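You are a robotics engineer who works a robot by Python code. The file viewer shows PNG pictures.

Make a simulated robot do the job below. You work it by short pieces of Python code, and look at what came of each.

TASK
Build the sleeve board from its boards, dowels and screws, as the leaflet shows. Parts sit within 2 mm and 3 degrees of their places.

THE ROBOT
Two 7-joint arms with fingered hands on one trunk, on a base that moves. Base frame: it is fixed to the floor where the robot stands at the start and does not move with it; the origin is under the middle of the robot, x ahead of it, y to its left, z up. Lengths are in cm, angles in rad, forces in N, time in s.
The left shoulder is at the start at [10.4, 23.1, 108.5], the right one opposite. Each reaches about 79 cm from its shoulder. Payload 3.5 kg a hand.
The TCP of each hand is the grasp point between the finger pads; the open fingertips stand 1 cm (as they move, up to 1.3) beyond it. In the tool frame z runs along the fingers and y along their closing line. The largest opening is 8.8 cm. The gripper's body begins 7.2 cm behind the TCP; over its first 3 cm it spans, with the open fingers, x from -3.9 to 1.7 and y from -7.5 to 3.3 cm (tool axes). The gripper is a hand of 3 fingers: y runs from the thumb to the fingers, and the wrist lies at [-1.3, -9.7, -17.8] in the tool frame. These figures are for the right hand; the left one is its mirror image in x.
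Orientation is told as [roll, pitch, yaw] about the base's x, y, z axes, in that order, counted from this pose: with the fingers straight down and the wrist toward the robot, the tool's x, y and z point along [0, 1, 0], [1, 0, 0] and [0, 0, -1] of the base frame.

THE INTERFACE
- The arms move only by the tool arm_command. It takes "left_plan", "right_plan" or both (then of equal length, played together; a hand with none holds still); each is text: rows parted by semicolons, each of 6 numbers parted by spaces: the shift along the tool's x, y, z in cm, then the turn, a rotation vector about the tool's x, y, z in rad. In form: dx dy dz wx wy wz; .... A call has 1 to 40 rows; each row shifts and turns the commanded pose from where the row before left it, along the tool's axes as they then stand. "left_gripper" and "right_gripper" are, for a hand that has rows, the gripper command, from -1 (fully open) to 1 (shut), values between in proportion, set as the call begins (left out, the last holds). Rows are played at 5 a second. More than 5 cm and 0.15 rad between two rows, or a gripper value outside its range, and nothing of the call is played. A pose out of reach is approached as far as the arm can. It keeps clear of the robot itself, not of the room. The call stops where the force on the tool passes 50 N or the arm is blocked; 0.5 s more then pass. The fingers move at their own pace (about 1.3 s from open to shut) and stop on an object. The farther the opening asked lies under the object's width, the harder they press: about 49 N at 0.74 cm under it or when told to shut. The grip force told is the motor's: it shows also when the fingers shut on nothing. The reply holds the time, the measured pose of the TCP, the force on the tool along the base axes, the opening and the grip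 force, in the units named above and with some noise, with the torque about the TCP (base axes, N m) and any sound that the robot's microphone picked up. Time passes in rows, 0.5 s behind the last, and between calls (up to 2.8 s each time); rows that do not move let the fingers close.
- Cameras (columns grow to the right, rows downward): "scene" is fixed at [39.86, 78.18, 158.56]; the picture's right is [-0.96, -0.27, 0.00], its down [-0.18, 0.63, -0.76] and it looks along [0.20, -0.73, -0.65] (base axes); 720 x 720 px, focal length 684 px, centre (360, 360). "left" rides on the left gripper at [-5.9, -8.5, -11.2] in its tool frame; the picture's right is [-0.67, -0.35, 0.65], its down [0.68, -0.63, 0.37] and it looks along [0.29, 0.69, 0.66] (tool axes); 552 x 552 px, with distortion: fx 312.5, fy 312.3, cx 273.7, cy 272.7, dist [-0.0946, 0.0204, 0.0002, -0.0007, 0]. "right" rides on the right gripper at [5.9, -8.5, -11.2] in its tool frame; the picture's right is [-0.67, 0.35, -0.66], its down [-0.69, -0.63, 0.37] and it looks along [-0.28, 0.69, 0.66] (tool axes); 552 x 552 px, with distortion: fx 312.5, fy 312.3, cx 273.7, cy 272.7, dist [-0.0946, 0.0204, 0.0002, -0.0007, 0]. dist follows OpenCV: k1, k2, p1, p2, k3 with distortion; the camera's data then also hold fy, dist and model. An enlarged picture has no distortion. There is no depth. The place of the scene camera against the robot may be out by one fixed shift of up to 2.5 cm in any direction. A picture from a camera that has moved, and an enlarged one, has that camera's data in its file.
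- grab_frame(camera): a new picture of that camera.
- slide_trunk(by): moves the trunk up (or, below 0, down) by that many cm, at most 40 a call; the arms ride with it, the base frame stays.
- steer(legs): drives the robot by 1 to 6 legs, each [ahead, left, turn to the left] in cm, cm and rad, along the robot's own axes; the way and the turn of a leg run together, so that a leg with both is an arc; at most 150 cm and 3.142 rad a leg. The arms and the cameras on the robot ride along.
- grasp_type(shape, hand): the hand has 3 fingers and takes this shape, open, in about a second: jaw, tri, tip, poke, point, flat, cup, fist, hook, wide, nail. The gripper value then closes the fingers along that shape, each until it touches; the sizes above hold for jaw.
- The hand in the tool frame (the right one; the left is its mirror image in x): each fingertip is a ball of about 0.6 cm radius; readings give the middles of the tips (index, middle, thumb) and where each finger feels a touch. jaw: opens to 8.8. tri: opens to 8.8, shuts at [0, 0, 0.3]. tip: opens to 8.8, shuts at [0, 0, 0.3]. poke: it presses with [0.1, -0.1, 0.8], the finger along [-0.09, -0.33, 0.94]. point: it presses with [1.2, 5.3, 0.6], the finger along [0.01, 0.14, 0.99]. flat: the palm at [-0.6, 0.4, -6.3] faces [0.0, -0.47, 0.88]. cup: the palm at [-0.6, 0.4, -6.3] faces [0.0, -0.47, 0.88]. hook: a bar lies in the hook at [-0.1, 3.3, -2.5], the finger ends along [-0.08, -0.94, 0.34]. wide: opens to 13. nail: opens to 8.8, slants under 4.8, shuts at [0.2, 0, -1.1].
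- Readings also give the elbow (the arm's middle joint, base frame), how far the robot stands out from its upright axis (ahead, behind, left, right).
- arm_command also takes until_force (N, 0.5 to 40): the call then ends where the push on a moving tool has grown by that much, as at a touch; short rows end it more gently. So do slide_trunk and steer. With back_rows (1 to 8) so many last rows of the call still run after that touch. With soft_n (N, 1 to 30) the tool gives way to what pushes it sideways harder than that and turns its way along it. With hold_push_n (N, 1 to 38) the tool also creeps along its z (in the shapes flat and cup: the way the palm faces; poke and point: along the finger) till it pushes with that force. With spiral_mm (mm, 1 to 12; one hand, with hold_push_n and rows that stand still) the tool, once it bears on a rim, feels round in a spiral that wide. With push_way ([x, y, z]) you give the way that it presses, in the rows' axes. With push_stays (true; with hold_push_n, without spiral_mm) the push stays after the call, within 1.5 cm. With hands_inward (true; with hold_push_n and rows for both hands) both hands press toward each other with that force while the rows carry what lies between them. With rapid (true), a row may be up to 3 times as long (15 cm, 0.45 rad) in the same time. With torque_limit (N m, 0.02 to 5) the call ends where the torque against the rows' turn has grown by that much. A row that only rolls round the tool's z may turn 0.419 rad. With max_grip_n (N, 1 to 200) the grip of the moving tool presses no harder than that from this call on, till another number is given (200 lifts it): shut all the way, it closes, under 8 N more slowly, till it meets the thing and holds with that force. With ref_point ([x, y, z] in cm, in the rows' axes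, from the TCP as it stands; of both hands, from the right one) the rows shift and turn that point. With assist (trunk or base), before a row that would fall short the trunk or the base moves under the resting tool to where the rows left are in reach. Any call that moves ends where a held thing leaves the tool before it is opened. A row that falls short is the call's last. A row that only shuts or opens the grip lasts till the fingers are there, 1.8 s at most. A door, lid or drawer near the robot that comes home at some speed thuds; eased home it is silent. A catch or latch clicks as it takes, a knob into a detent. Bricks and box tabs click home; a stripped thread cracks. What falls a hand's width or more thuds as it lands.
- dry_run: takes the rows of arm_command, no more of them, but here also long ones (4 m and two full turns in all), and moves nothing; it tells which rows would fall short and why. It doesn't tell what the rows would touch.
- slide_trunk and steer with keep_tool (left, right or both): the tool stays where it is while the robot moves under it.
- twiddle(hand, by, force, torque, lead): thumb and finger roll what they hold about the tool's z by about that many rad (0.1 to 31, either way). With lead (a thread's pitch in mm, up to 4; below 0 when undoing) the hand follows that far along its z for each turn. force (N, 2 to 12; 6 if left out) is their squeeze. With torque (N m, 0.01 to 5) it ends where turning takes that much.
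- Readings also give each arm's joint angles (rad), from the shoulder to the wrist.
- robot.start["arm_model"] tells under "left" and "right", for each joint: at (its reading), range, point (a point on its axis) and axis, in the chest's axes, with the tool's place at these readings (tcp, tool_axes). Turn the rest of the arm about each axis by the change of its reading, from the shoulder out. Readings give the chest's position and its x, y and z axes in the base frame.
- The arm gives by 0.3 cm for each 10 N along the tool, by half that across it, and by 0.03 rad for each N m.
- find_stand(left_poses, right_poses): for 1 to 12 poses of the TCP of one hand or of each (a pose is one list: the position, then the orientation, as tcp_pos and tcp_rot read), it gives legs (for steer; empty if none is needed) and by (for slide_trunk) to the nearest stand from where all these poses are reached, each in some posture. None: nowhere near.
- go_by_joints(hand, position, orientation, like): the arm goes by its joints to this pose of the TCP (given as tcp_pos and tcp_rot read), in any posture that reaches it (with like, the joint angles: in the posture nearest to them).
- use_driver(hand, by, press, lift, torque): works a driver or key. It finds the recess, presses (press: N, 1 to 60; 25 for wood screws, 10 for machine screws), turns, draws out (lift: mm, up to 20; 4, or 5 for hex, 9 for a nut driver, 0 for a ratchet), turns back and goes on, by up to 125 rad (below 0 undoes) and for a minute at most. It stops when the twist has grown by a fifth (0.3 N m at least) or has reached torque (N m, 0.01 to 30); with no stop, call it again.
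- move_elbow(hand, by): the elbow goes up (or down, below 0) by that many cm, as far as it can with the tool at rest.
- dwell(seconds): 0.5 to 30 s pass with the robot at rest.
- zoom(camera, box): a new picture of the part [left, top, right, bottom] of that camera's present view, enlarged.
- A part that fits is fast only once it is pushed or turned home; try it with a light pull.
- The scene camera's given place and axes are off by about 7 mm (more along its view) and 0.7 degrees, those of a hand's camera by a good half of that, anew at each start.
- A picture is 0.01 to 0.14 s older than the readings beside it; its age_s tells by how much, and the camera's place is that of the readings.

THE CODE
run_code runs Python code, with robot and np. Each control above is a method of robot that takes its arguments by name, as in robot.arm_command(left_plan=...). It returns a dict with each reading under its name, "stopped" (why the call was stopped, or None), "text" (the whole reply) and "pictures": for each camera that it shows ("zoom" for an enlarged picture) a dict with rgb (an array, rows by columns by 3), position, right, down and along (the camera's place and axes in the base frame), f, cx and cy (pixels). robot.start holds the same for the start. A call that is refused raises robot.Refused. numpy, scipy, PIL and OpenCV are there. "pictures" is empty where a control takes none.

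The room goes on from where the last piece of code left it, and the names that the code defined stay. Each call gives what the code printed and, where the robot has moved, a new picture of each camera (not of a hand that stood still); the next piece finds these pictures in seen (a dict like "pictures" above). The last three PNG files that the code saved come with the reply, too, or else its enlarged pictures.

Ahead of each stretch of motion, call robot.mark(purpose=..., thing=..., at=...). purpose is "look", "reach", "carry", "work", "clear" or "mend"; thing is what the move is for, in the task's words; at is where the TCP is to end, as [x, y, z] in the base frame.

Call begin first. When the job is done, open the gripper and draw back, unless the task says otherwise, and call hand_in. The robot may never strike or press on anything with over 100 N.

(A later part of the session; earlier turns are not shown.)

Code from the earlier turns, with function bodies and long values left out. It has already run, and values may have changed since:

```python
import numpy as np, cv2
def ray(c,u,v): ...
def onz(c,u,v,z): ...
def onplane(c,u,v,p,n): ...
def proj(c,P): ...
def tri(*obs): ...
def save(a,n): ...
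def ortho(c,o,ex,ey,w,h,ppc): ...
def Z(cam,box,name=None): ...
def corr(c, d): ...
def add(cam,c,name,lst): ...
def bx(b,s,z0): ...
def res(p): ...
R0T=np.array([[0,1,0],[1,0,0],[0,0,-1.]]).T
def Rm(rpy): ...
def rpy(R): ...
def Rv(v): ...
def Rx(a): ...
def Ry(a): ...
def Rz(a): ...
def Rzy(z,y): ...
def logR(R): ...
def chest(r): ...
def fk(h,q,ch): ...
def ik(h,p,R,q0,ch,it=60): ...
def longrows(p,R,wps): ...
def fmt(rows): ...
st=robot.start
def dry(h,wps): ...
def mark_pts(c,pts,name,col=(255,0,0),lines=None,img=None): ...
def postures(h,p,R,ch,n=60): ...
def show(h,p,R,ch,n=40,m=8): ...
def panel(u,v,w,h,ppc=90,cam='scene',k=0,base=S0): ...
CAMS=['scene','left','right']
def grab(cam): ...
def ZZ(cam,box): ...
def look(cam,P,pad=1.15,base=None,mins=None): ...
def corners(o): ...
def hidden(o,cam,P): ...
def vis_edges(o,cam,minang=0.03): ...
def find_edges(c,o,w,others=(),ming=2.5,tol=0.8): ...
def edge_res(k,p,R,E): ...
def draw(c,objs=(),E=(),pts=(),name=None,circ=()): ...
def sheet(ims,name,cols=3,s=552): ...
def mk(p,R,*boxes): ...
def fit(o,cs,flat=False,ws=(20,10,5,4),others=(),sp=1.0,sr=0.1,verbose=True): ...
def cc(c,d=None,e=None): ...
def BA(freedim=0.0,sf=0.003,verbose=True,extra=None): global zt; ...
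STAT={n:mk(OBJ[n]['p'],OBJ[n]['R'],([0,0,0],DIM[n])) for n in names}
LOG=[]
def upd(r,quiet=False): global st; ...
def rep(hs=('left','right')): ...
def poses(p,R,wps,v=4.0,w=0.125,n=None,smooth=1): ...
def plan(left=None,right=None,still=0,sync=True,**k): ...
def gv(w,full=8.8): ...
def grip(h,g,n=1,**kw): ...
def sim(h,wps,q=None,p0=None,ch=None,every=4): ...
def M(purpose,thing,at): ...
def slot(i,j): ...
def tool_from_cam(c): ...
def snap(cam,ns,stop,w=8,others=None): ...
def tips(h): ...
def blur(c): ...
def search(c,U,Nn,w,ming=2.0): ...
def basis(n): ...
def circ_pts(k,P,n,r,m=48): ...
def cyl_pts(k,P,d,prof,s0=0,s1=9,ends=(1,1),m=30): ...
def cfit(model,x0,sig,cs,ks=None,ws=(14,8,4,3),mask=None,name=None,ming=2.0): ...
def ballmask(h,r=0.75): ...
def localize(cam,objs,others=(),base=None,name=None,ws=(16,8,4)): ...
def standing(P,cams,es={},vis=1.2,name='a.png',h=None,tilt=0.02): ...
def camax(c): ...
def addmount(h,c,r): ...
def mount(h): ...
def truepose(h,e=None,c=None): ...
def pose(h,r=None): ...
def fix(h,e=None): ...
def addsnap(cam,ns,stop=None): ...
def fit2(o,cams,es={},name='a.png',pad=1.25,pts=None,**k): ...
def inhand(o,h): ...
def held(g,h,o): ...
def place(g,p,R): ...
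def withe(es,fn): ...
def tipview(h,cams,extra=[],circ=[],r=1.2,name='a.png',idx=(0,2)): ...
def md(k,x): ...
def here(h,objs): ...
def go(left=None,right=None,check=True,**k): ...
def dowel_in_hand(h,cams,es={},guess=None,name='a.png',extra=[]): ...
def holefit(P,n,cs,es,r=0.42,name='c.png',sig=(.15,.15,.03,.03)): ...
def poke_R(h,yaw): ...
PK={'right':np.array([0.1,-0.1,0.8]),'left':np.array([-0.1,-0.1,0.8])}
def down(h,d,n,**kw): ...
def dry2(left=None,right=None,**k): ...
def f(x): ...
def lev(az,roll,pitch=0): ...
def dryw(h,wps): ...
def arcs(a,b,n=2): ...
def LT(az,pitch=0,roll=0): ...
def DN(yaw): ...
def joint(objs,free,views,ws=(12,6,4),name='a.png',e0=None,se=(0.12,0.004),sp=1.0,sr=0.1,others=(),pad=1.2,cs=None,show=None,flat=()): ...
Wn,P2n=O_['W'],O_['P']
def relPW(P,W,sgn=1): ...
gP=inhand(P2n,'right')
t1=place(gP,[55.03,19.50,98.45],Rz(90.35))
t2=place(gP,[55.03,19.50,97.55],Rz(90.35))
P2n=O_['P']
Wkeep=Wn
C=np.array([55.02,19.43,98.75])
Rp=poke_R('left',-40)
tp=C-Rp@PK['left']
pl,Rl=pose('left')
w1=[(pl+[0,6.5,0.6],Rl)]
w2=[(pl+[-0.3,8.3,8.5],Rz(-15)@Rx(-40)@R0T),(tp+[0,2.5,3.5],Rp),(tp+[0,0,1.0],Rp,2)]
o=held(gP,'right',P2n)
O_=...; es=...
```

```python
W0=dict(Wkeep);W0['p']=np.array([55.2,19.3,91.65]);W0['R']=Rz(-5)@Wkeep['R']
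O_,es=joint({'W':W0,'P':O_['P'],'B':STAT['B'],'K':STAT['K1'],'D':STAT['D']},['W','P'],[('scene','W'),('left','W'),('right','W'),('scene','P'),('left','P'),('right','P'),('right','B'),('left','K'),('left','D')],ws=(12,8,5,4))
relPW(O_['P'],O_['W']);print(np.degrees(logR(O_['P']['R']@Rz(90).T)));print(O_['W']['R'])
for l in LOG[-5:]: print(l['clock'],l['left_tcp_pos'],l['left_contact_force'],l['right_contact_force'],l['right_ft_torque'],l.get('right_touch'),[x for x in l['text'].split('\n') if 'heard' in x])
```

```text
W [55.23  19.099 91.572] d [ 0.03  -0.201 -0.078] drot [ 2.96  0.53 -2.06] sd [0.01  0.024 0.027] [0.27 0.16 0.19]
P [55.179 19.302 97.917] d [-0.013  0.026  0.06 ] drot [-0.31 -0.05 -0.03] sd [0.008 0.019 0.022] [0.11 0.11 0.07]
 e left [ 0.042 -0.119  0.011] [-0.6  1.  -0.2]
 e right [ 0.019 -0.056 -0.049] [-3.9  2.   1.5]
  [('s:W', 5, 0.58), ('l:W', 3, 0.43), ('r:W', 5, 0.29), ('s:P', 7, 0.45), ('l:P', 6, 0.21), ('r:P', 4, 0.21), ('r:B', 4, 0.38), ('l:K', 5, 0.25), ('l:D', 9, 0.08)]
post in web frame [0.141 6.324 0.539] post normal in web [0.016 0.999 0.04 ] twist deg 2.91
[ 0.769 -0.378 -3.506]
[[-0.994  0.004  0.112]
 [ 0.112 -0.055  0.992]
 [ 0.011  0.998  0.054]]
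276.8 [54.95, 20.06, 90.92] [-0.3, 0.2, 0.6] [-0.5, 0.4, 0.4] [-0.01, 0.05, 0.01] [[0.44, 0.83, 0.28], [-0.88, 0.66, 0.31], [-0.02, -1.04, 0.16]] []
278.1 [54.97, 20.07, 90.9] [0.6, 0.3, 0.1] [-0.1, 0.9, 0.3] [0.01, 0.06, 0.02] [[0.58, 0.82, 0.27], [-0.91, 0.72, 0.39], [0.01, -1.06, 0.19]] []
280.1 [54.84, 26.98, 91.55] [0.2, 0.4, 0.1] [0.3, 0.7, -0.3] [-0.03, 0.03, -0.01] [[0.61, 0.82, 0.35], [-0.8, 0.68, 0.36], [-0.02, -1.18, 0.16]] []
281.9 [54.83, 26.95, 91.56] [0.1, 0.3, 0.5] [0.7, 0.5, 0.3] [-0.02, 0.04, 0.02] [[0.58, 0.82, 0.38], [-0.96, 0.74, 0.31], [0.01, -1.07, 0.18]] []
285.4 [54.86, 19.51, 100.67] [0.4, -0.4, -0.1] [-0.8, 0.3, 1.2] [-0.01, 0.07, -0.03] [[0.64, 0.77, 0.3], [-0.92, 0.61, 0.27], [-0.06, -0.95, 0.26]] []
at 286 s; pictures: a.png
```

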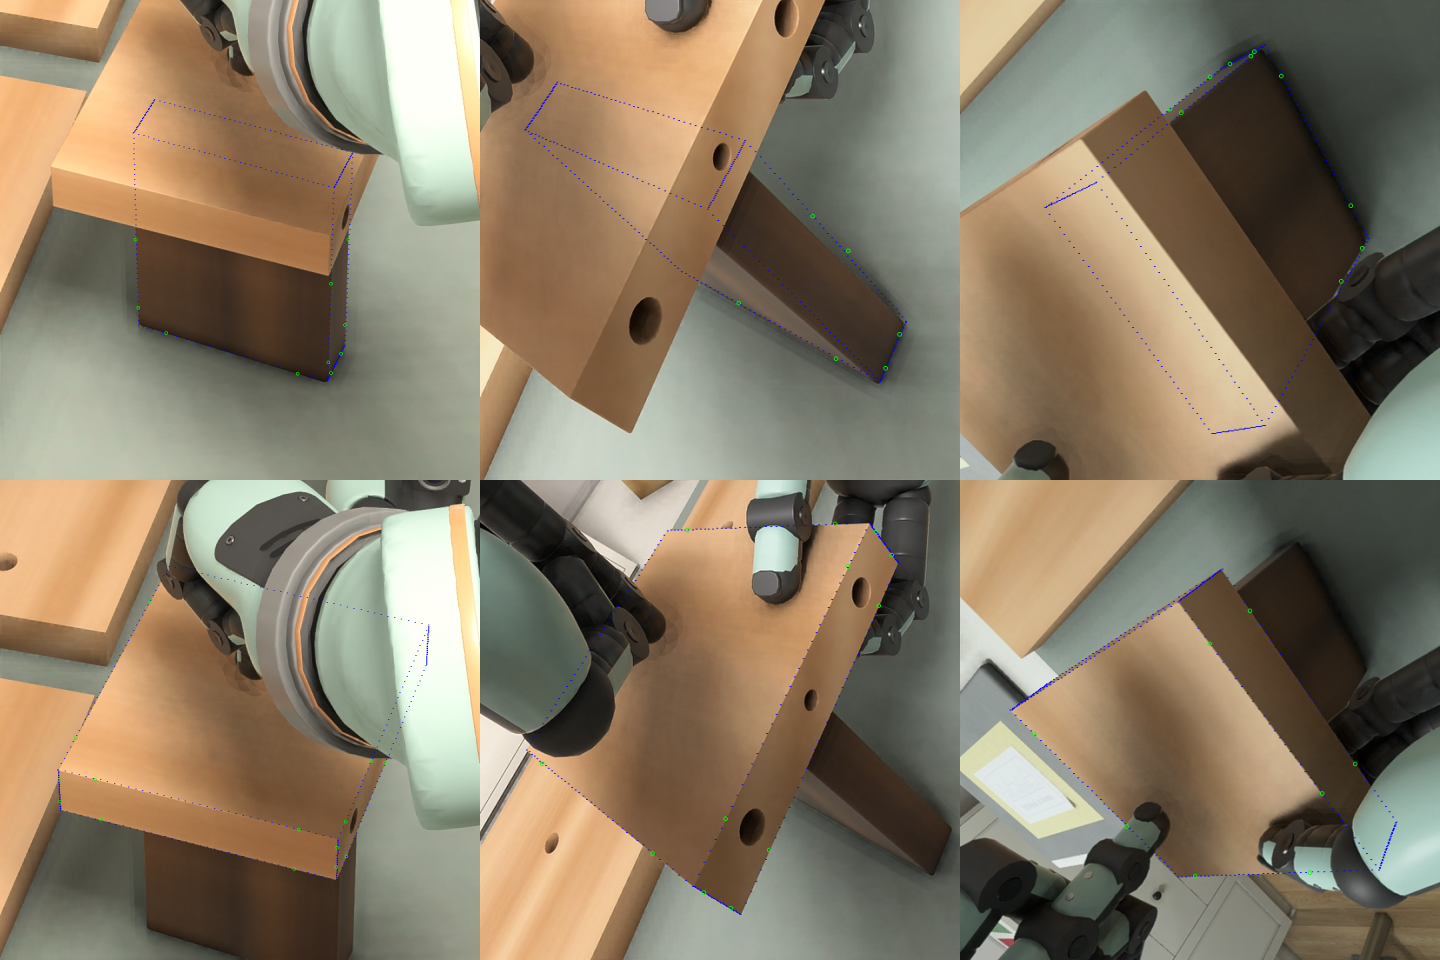

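```python
Pn=O_['P']
W0=dict(Wkeep);W0['p']=np.array([55.19,19.3,91.655]);W0['R']=Rz(-4.5)@np.array([[-1,0,0],[0,0,1],[0,1,0.]])
O2,es2=joint({'W':W0,'P':Pn,'B':STAT['B'],'K':STAT['K1'],'D':STAT['D']},['W','P'],[('scene','W'),('left','W'),('right','W'),('scene','P'),('left','P'),('right','P'),('right','B'),('left','K'),('left','D')],ws=(6,4,3),flat=('W',),e0=es,show=['W'],name='b.png')
relPW(O2['P'],O2['W']);print(O2['W']['R'])
foot=corners(O2['W']);foot=foot[foot[:,2]<90]
cs=[look(c_,np.concatenate([foot,foot+[0,0,2]])) for c_ in CAMS]
sheet(withe(es2,lambda:[draw(c_,[O2['W']]) for c_ in cs]),'a.png')
```

```text
W [55.197 19.377 91.655] d [0.007 0.077 0.   ] drot [ 0.    0.   -2.22] sd [0.006 0.011 1.   ] [5.73 5.73 0.17]
P [55.171 19.322 97.94 ] d [-0.008  0.02   0.024] drot [-0.   -0.04  0.01] sd [0.007 0.014 0.017] [0.1  0.09 0.07]
 e left [ 0.024 -0.109 -0.002] [-0.5  1.2 -0.1]
 e right [ 0.004 -0.01  -0.037] [-3.2  2.2  1.5]
  [('s:W', 5, 0.65), ('l:W', 4, 0.34), ('r:W', 5, 0.47), ('s:P', 7, 0.56), ('l:P', 7, 0.19), ('r:P', 4, 0.17), ('r:B', 4, 0.48), ('l:K', 5, 0.25), ('l:D', 9, 0.08)]
post in web frame [ 0.019  6.285 -0.057] post normal in web [ 0.006  1.    -0.014] twist deg 3.23
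[[-0.993  0.     0.117]
 [ 0.117  0.     0.993]
 [ 0.     1.     0.   ]]
at 286 s; pictures: b.png, a.png
```

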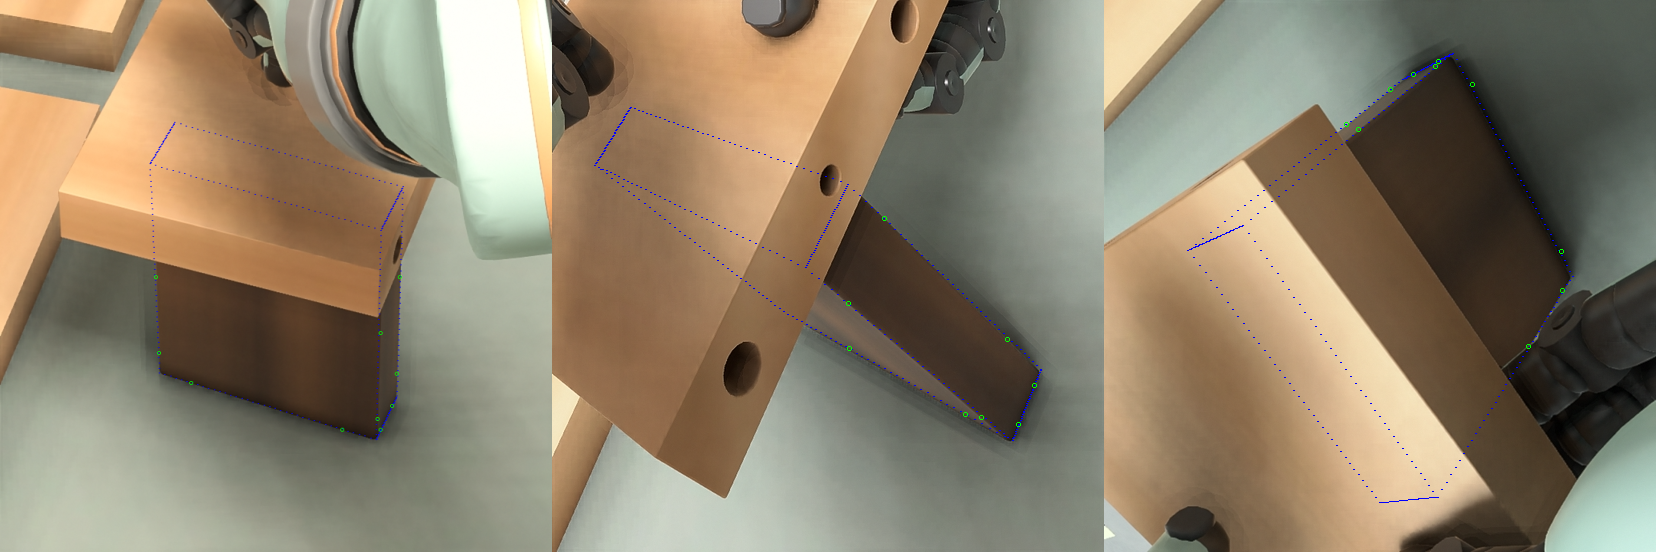

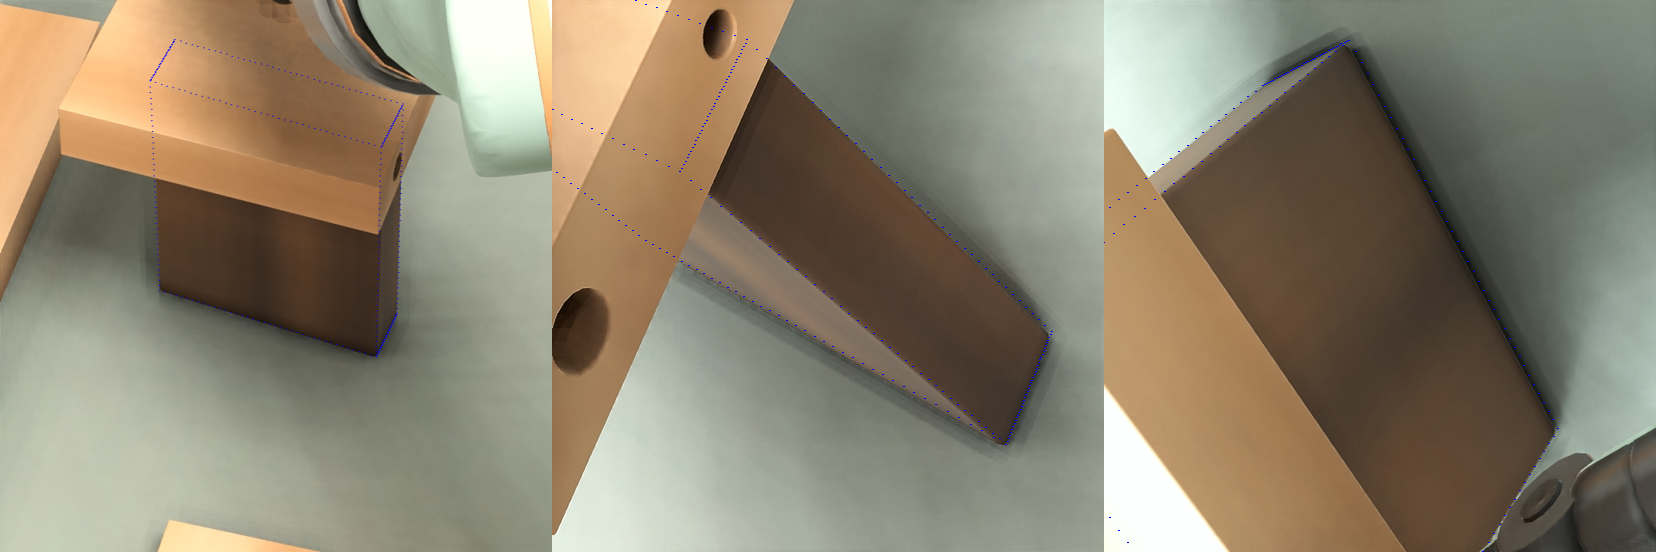

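```python
Wn,P2n=O2['W'],O2['P'];fix('right',es2['right']);gP=inhand(P2n,'right')
t1=place(gP,[55.19,19.36,97.88],Rz(90-6.7))
M('work','post (square it to the web)',t1[0])
r=go(right=[(t1[0],t1[1],0.1)],w=0.02,smooth=0)
def measT(Wn,Pn,es,ws=(12,6,4,3),extra=[('right','B'),('left','K'),('left','D')]):
    O,e_=joint({'W':Wn,'P':Pn,'B':STAT['B'],'K':STAT['K1'],'D':STAT['D']},['W','P'],[('scene','W'),('left','W'),('right','W'),('scene','P'),('left','P'),('right','P')]+extra,ws=ws,flat=('W',),e0=es)
    relPW(O['P'],O['W']);print('post',np.degrees(logR(O['P']['R']@Rz(90).T)),'web yaw',np.degrees(np.arctan2(-O['W']['R'][1,0],-O['W']['R'][0,0])));return O['W'],O['P'],e_
fix('right');Wn,P2n,es=measT(Wn,held(gP,'right',P2n),{'left':es2['left']},ws=(8,5,3))
```

```text
est right [52.255 16.569 97.802] [120.3   87.2   37.25] read [52.17, 16.76, 97.81]
rows 3
t 286.7 stopped: None
  right [51.98, 16.81, 97.65] [108.9  87.9  22.6] F [-1.0, -0.8, 2.3] M [-0.02, 0.02, -0.03] w 1.26 gf 13.8 elb [32.03, -22.67, 105.96] q [ 1.73  0.42 -1.15  1.01 -1.32  1.11 -1.23]
  | right_touch: [[0.67, 0.7, 0.28], [-0.92, 0.68, 0.32], [0.0, -1.13, 0.31]]
  | right joints allow a turn about the tool's z of: [0.524, -2.793]
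est right [52.02  16.788 97.755] [108.06  87.88  21.88] read [51.98, 16.81, 97.65]
W [55.276 19.511 91.655] d [ 0.079  0.134 -0.   ] drot [ 0.  -0.  -0.8] sd [0.008 0.018 1.   ] [5.73 5.73 0.21]
P [55.231 19.164 97.832] d [ 0.147 -0.215 -0.007] drot [ 1.9  -0.08 -2.92] sd [0.008 0.016 0.017] [0.12 0.11 0.07]
 e left [ 0.085 -0.103  0.018] [-0.3  0.4 -0.7]
 e right [-0.06  -0.001  0.058] [-0.5  2.9  0.8]
  [('s:W', 3, 0.63), ('l:W', 3, 1.43), ('r:W', 5, 0.2), ('s:P', 6, 0.21), ('l:P', 7, 0.45), ('r:P', 7, 1.22), ('r:B', 6, 0.16), ('l:K', 5, 0.26), ('l:D', 9, 0.09)]
post in web frame [-0.001  6.177 -0.35 ] post normal in web [ 0.     0.999 -0.032] twist deg -2.04
post [ 1.845 -0.097 -9.564] web yaw -7.528035027192465
at 291 s; pictures: scene, right, a.png
```

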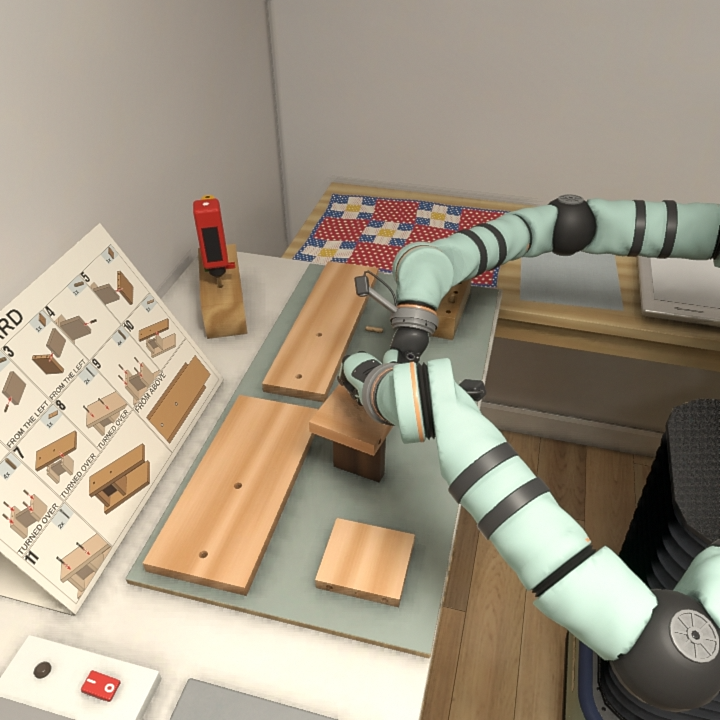

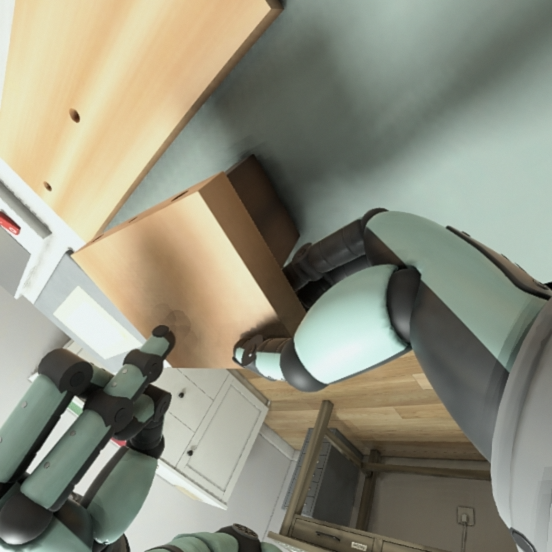

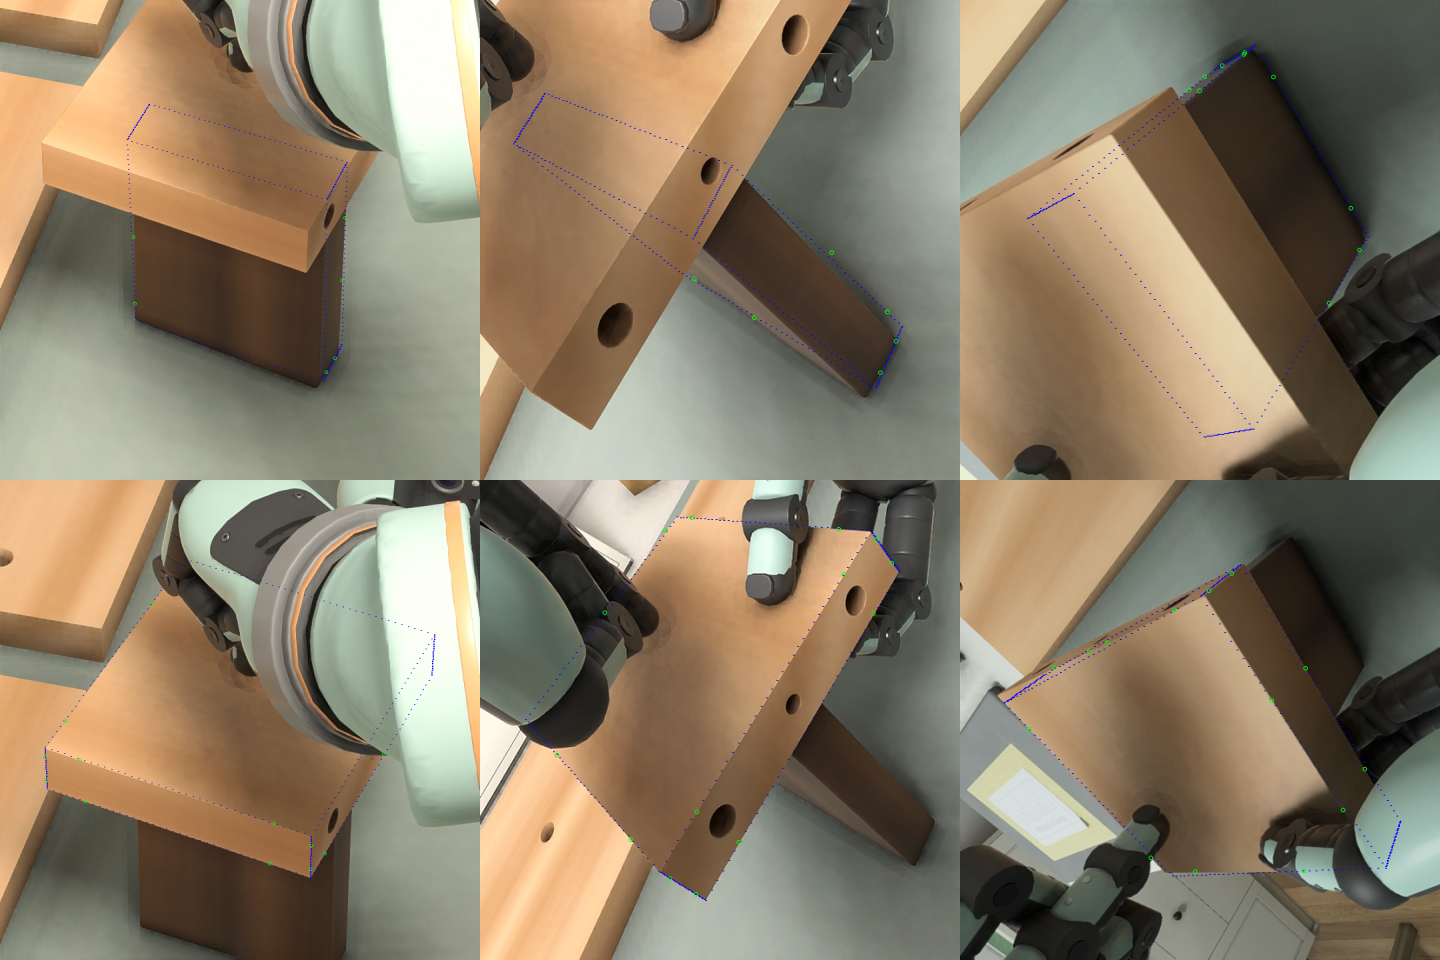

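```python
bs={c_:grab(c_) for c_ in CAMS}
views=[('scene','W'),('left','W'),('scene','P'),('left','P')]
pts=np.concatenate([corners(Wn),corners(P2n)])
c1=look('scene',pts,1.1,base=bs['scene']);c2=look('left',pts,1.1,base=bs['left'])
best=None
for yw in (-8,-11,-14,-17):
    W0=dict(Wn);W0['p']=np.array([55.3,19.5,91.655]);W0['R']=Rz(yw)@np.array([[-1,0,0],[0,0,1],[0,1,0.]])
    O,e_=joint({'W':W0,'P':P2n},['W','P'],views,cs=[c1,c2,c1,c2],ws=(10,6,4,3),flat=('W',),e0={'left':es['left']},name='a.png' if yw==-14 else None)
    print(yw,'post',np.degrees(logR(O['P']['R']@Rz(90).T)),'web yaw',np.degrees(np.arctan2(-O['W']['R'][1,0],-O['W']['R'][0,0])))
```

```text
W [55.397 19.304 91.655] d [ 0.097 -0.196  0.   ] drot [-0.    0.   -0.65] sd [0.009 0.017 1.   ] [5.73 5.73 0.22]
P [55.376 19.023 97.85 ] d [ 0.145 -0.141  0.018] drot [-0.12  0.07 -2.05] sd [0.017 0.034 0.048] [0.2  0.17 0.12]
 e left [ 0.006 -0.104  0.026] [ 0.4  4.  -2.6]
  [('s:W', 5, 0.76), ('l:W', 4, 0.88), ('s:P', 6, 0.31), ('l:P', 7, 0.17)]
-8 post [  1.714  -0.069 -11.616] web yaw -8.652366859508842
W [55.394 19.312 91.655] d [ 0.094 -0.188  0.   ] drot [-0.   0.   2.2] sd [0.009 0.017 1.   ] [5.73 5.73 0.21]
P [55.377 19.017 97.841] d [ 0.147 -0.147  0.009] drot [-0.09  0.09 -2.05] sd [0.017 0.034 0.048] [0.2  0.18 0.12]
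 e left [ 0.014 -0.115  0.033] [-0.1  4.  -2.3]
  [('s:W', 5, 0.89), ('l:W', 4, 0.68), ('s:P', 6, 0.28), ('l:P', 7, 0.14)]
-11 post [  1.744  -0.048 -11.612] web yaw -8.80324610891249
W [55.394 19.313 91.655] d [ 0.094 -0.187  0.   ] drot [-0.    0.    5.18] sd [0.009 0.017 1.   ] [5.73 5.73 0.21]
P [55.379 19.017 97.839] d [ 0.148 -0.147  0.007] drot [-0.09  0.09 -2.04] sd [0.017 0.034 0.048] [0.2  0.18 0.12]
 e left [ 0.013 -0.112  0.036] [-0.1  4.1 -2.3]
  [('s:W', 5, 0.9), ('l:W', 4, 0.7), ('s:P', 6, 0.27), ('l:P', 7, 0.14)]
-14 post [  1.751  -0.047 -11.601] web yaw -8.822908331626811
W [55.398 19.307 91.655] d [ 0.098 -0.193 -0.   ] drot [ 0.   -0.    8.29] sd [0.009 0.017 1.   ] [5.73 5.73 0.22]
P [55.374 19.026 97.854] d [ 0.143 -0.138  0.022] drot [-0.11  0.06 -2.06] sd [0.017 0.034 0.048] [0.2  0.17 0.12]
 e left [ 0.004 -0.104  0.025] [ 0.3  4.1 -2.3]
  [('s:W', 5, 0.79), ('l:W', 4, 0.92), ('s:P', 6, 0.31), ('l:P', 7, 0.16)]
-17 post [  1.732  -0.08  -11.629] web yaw -8.708938476777373
at 291 s; pictures: a.png
```

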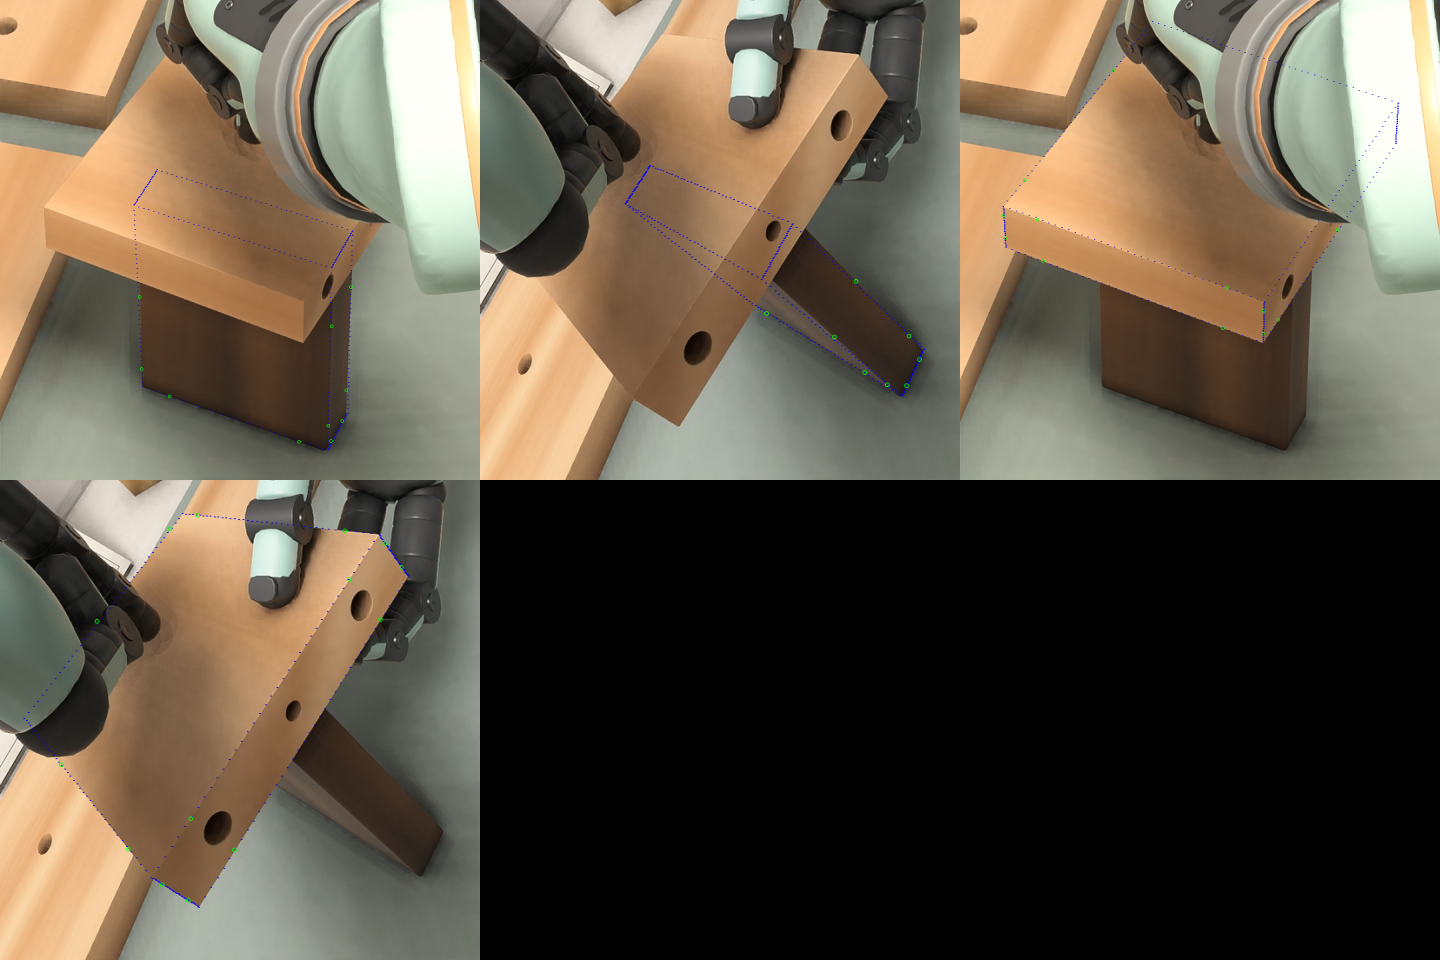

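```python
Wn,P2n=O['W'],O['P'];fix('right');fix('left',e_['left']);gP=inhand(P2n,'right')
t1=place(gP,[55.41,19.36,97.84],Rx(0.5)@Rz(90-8.7))
pl,Rl=pose('left');C=np.array([55.41,19.36,98.75]);tp=C-Rp@PK['left']
M('work','post (press it onto the dowel)',tp-[0,0,0.8])
r=go(right=[(t1[0],t1[1],0.15)],left=[(tp+[0,0,0.45],Rp,0.25)],w=0.02,smooth=0,quiet=True)
r=go(left=[(tp-[0,0,0.9],Rp,0.25)],smooth=0,until_force=8,check=False);print(st['right_contact_force'],st['right_ft_torque'])
c1=look('scene',pts,1.1,base=bs['scene']);c2=look('left',pts,1.1,base=r['pictures']['left'])
O,e_=joint({'W':Wn,'P':held(gP,'right',P2n)},['W','P'],views,cs=[c1,c2,c1,c2],ws=(16,10,6,4,3),flat=('W',))
print('post',np.degrees(logR(O['P']['R']@Rz(90).T)),'web yaw',np.degrees(np.arctan2(-O['W']['R'][1,0],-O['W']['R'][0,0])))
```

```text
est right [52.049 16.753 97.737] [108.69  87.95  22.28] read [51.98, 16.81, 97.65]
est left [ 54.929  19.564 100.692] [ -5.69 -19.35 -38.92] read [54.85, 19.52, 100.69]
rows 6
t 293.5 stopped: stopped in row 5 (left hand): the force on the tool changed by as much as was asked; the commanded pose now lies on the row's line, as far along as the tool got
  left [55.43, 19.65, 99.38] [ -5.4 -19.1 -39. ] F [-0.6, 0.5, 0.2] M [-0.03, 0.03, 0.01] w 0.01 gf 0.0 elb [21.92, 46.06, 105.6] q [ 1.32  1.2  -0.71  1.61  1.9  -1.02  0.25]
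  | left_touch: [[-0.12, 0.04, 0.83], -, -]
  | right_touch: [[0.66, 0.76, 0.32], [-1.01, 0.84, 0.28], [0.07, -0.97, 0.27]]
  | left joints allow a turn about the tool's z of: [1.571, -2.618]
  | stopped in row 5 (left hand): the force on the tool changed by as much as was asked; the commanded pose now lies on the row's line, as far along as the tool got
[-0.2, 0.4, -0.7] [-0.01, 0.0, -0.01]
Traceback (most recent call last):
  File "code106", line 7, in <module>
    c1=look('scene',pts,1.1,base=bs['scene']);c2=look('left',pts,1.1,base=r['pictures']['left'])
                                                                          ~~~~~~~~~~~~~^^^^^^^^
KeyError: 'left'
at 294 s; pictures: scene, right, left, 989_zoom.png
```

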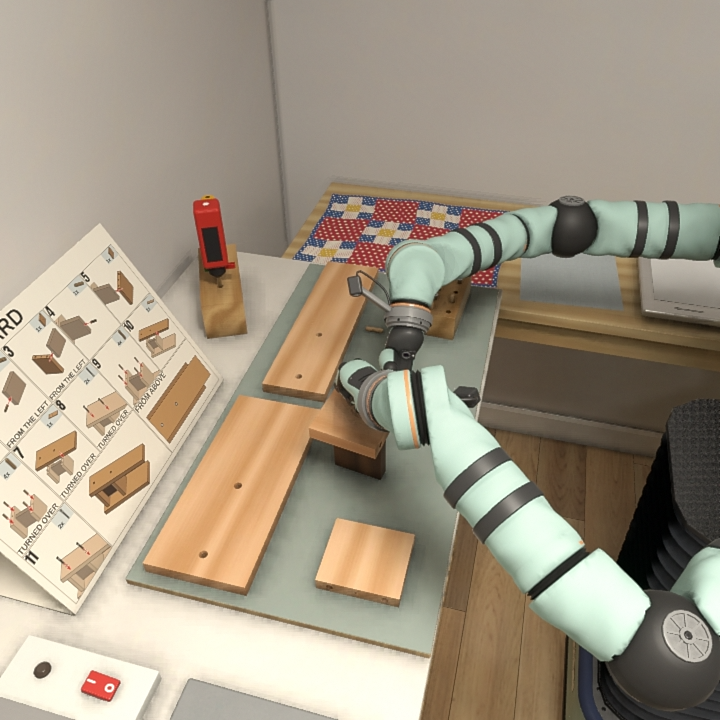

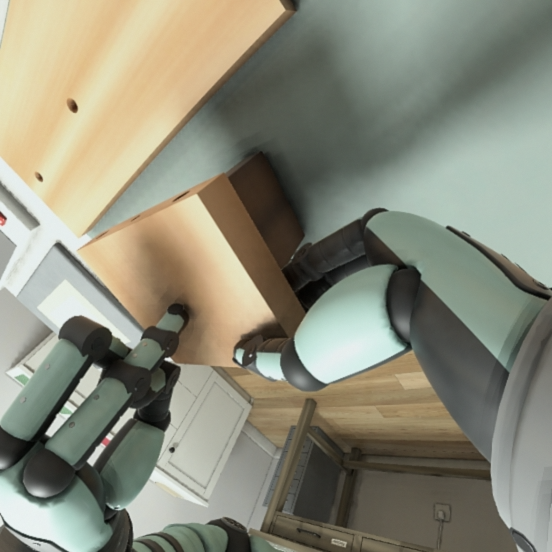

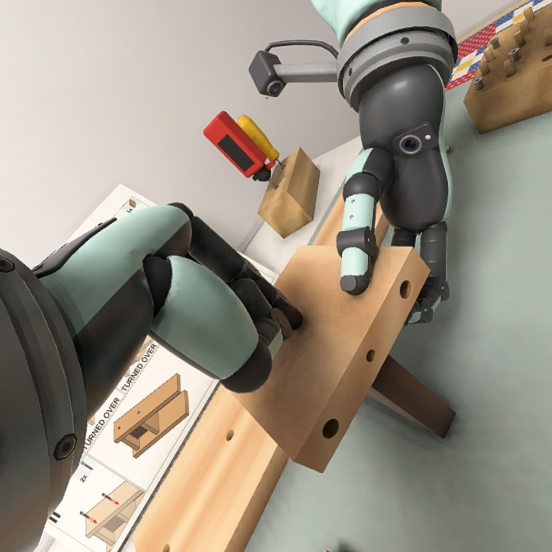

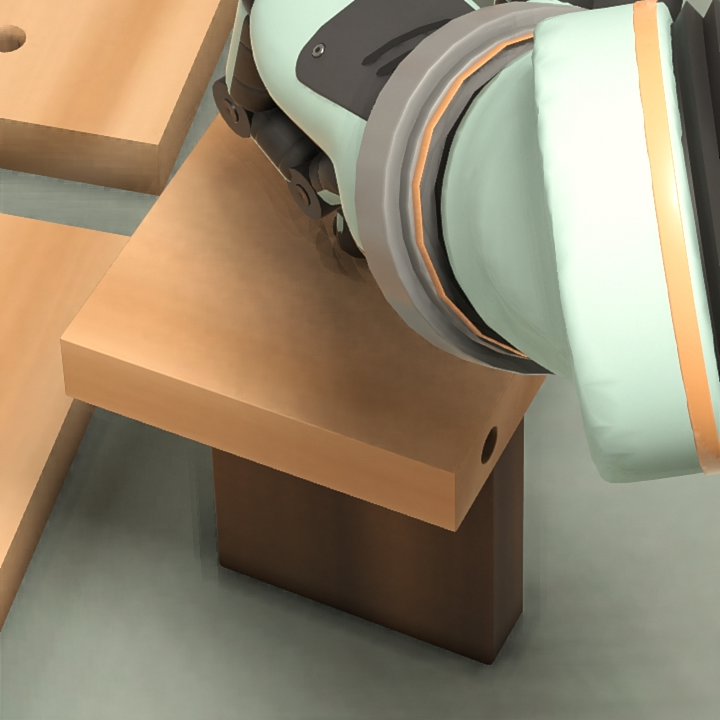

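```python
def measT2(Wn,Pn,ws=(16,10,6,4,3),e0=None):
    pts=np.concatenate([corners(Wn),corners(Pn)])
    c1=look('scene',pts,1.1,base=bs['scene']);c2=look('left',pts,1.1);c3=look('right',pts,1.1)
    O,e_=joint({'W':Wn,'P':Pn},['W','P'],views+[('right','W'),('right','P')],cs=[c1,c2,c1,c2,c3,c3],ws=ws,flat=('W',),e0=e0,se=(0.08,0.002))
    print('post',np.degrees(logR(O['P']['R']@Rz(90).T)),'web yaw',np.degrees(np.arctan2(-O['W']['R'][1,0],-O['W']['R'][0,0])));relPW(O['P'],O['W']);return O['W'],O['P'],e_
Wn,P2n,es=measT2(Wn,held(gP,'right',P2n));print(tips('left')[0])
```

```text
W [55.387 18.892 91.655] d [-0.01  -0.415 -0.   ] drot [ 0.    0.   -0.38] sd [0.007 0.012 1.   ] [5.73 5.73 0.18]
P [55.437 19.265 97.715] d [-0.056 -0.117 -0.075] drot [-2.76  0.41 -0.2 ] sd [0.007 0.015 0.019] [0.11 0.1  0.07]
 e left [-0.033 -0.055  0.05 ] [ 0.2 -0.8  0.4]
 e right [ 0.049 -0.034 -0.031] [-0.7  0.3  2.2]
  [('s:W', 5, 0.5), ('l:W', 4, 1.26), ('s:P', 7, 0.24), ('l:P', 7, 0.21), ('r:W', 5, 0.26), ('r:P', 8, 0.21)]
post [-2.303  0.14  -9.092] web yaw -9.088980498634625
post in web frame [0.01  6.06  0.376] post normal in web [0.001 0.999 0.04 ] twist deg -0.01
[55.386 19.414 99.079]
at 294 s; pictures: a.png
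```

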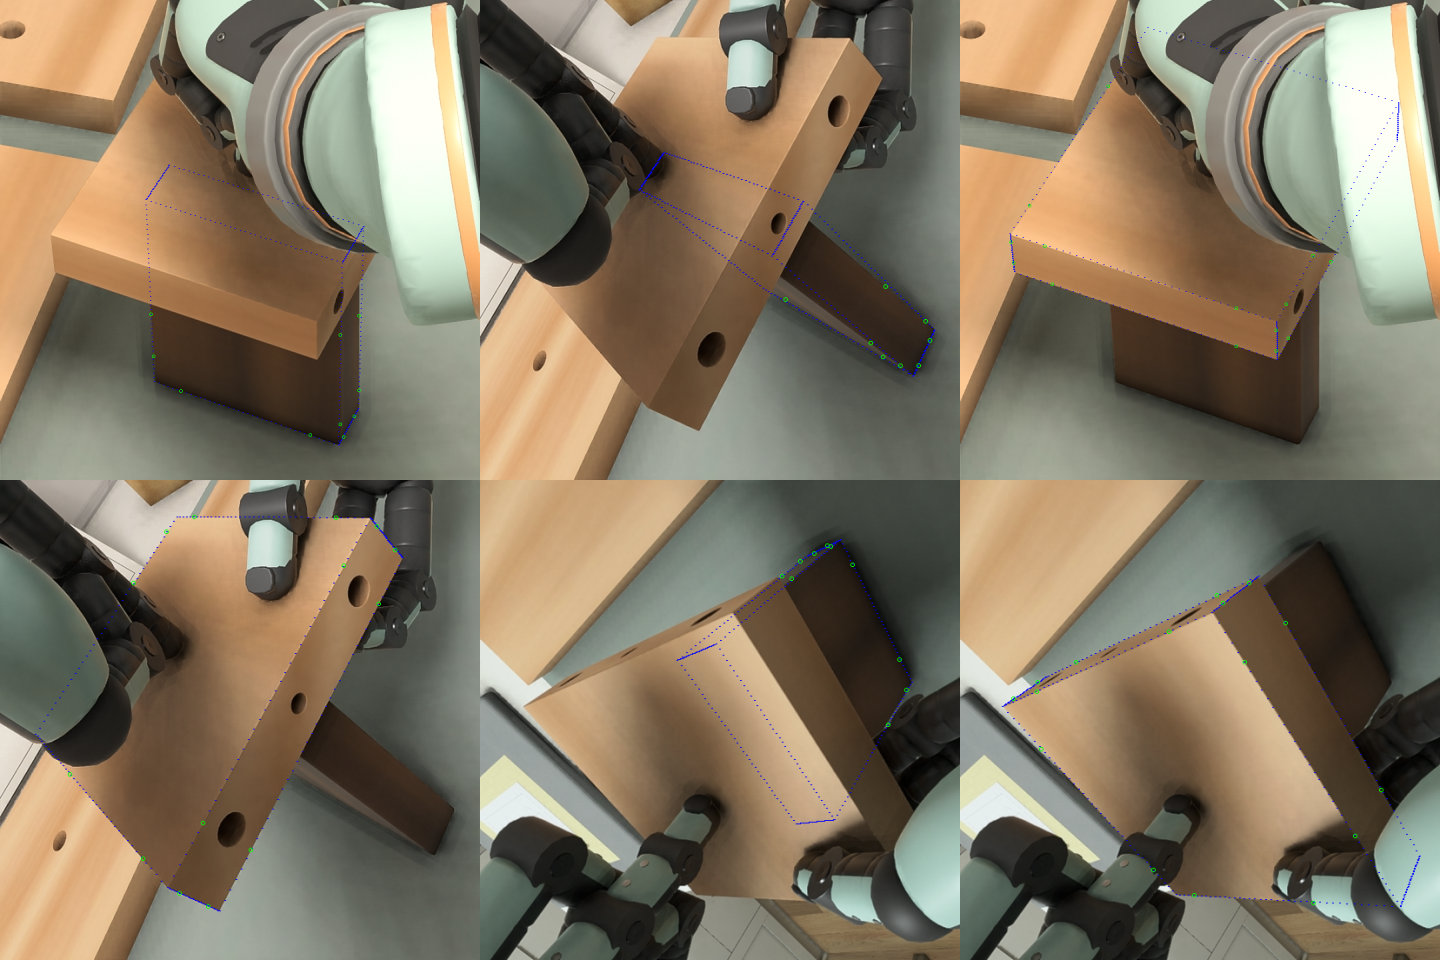

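```python
pl,Rl=pose('left');pr,Rr=pose('right');n=10
rl=[np.r_[Rl.T@np.array([0,-0.04 if i<6 else -0.015,-0.19]),0,0,0] for i in range(n)]
rr=[np.r_[Rr.T@np.array([0,-0.04 if i<6 else -0.015,-0.075]),0,0,0] for i in range(n)]
r=upd(robot.arm_command(left_plan=fmt(rl),right_plan=fmt(rr),until_force=32));print(st['left_fingertips'])
o=dict(P2n);o['p']=np.array([55.42,19.0,97.15]);o['R']=Rz(90-9)
Wn,P2n,es=measT2(Wn,o)
```

```text
t 297.7 stopped: None
  left [55.22, 19.34, 98.68] [ -5.2 -19.8 -39. ] F [-2.2, 3.4, 19.4] M [-0.09, -0.06, 0.01] w 0.01 gf 0.0 elb [21.81, 46.07, 104.55] q [ 1.29  1.2  -0.71  1.62  1.87 -0.99  0.24]
  right [52.2, 16.59, 97.08] [ 72.8  88.1 -10.7] F [-0.7, -1.5, -1.9] M [-0.06, 0.08, 0.01] w 1.35 gf 13.9 elb [31.9, -21.26, 106.03] q [ 1.74  0.37 -1.15  0.89 -1.3   1.2  -1.36]
  | left_touch: [[-0.07, 0.58, 0.83], -, -]
  | right_touch: [[0.54, 0.83, 0.29], [-0.85, 0.76, 0.33], [-0.03, -1.01, 0.17]]
  | left joints allow a turn about the tool's z of: [1.745, -2.618]
  | right joints allow a turn about the tool's z of: [0.349, -2.793]
[[-0.13, 0.31, 0.27], [0.76, -0.33, -3.98], [-0.47, -0.26, -3.44]]
W [55.464 18.879 91.655] d [ 0.077 -0.013 -0.   ] drot [-0.   -0.   -0.35] sd [0.007 0.015 1.   ] [5.73 5.73 0.2 ]
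P [55.456 18.878 97.166] d [ 0.036 -0.122  0.016] drot [ 0.33  0.12 -1.97] sd [0.009 0.017 0.022] [0.11 0.1  0.07]
 e left [ 0.007 -0.081 -0.137] [-0.3  0.6  0. ]
 e right [-0.004  0.056 -0.012] [-1.  -0.   0.3]
  [('s:W', 5, 0.72), ('l:W', 4, 0.32), ('s:P', 6, 0.36), ('l:P', 7, 0.21), ('r:W', 5, 0.5), ('r:P', 8, 0.15)]
post [  0.323   0.149 -10.972] web yaw -9.44052073491266
post in web frame [ 0.008  5.511 -0.002] post normal in web [-0.003  1.    -0.005] twist deg -1.53
at 298 s; pictures: scene, right, left, a.png
```

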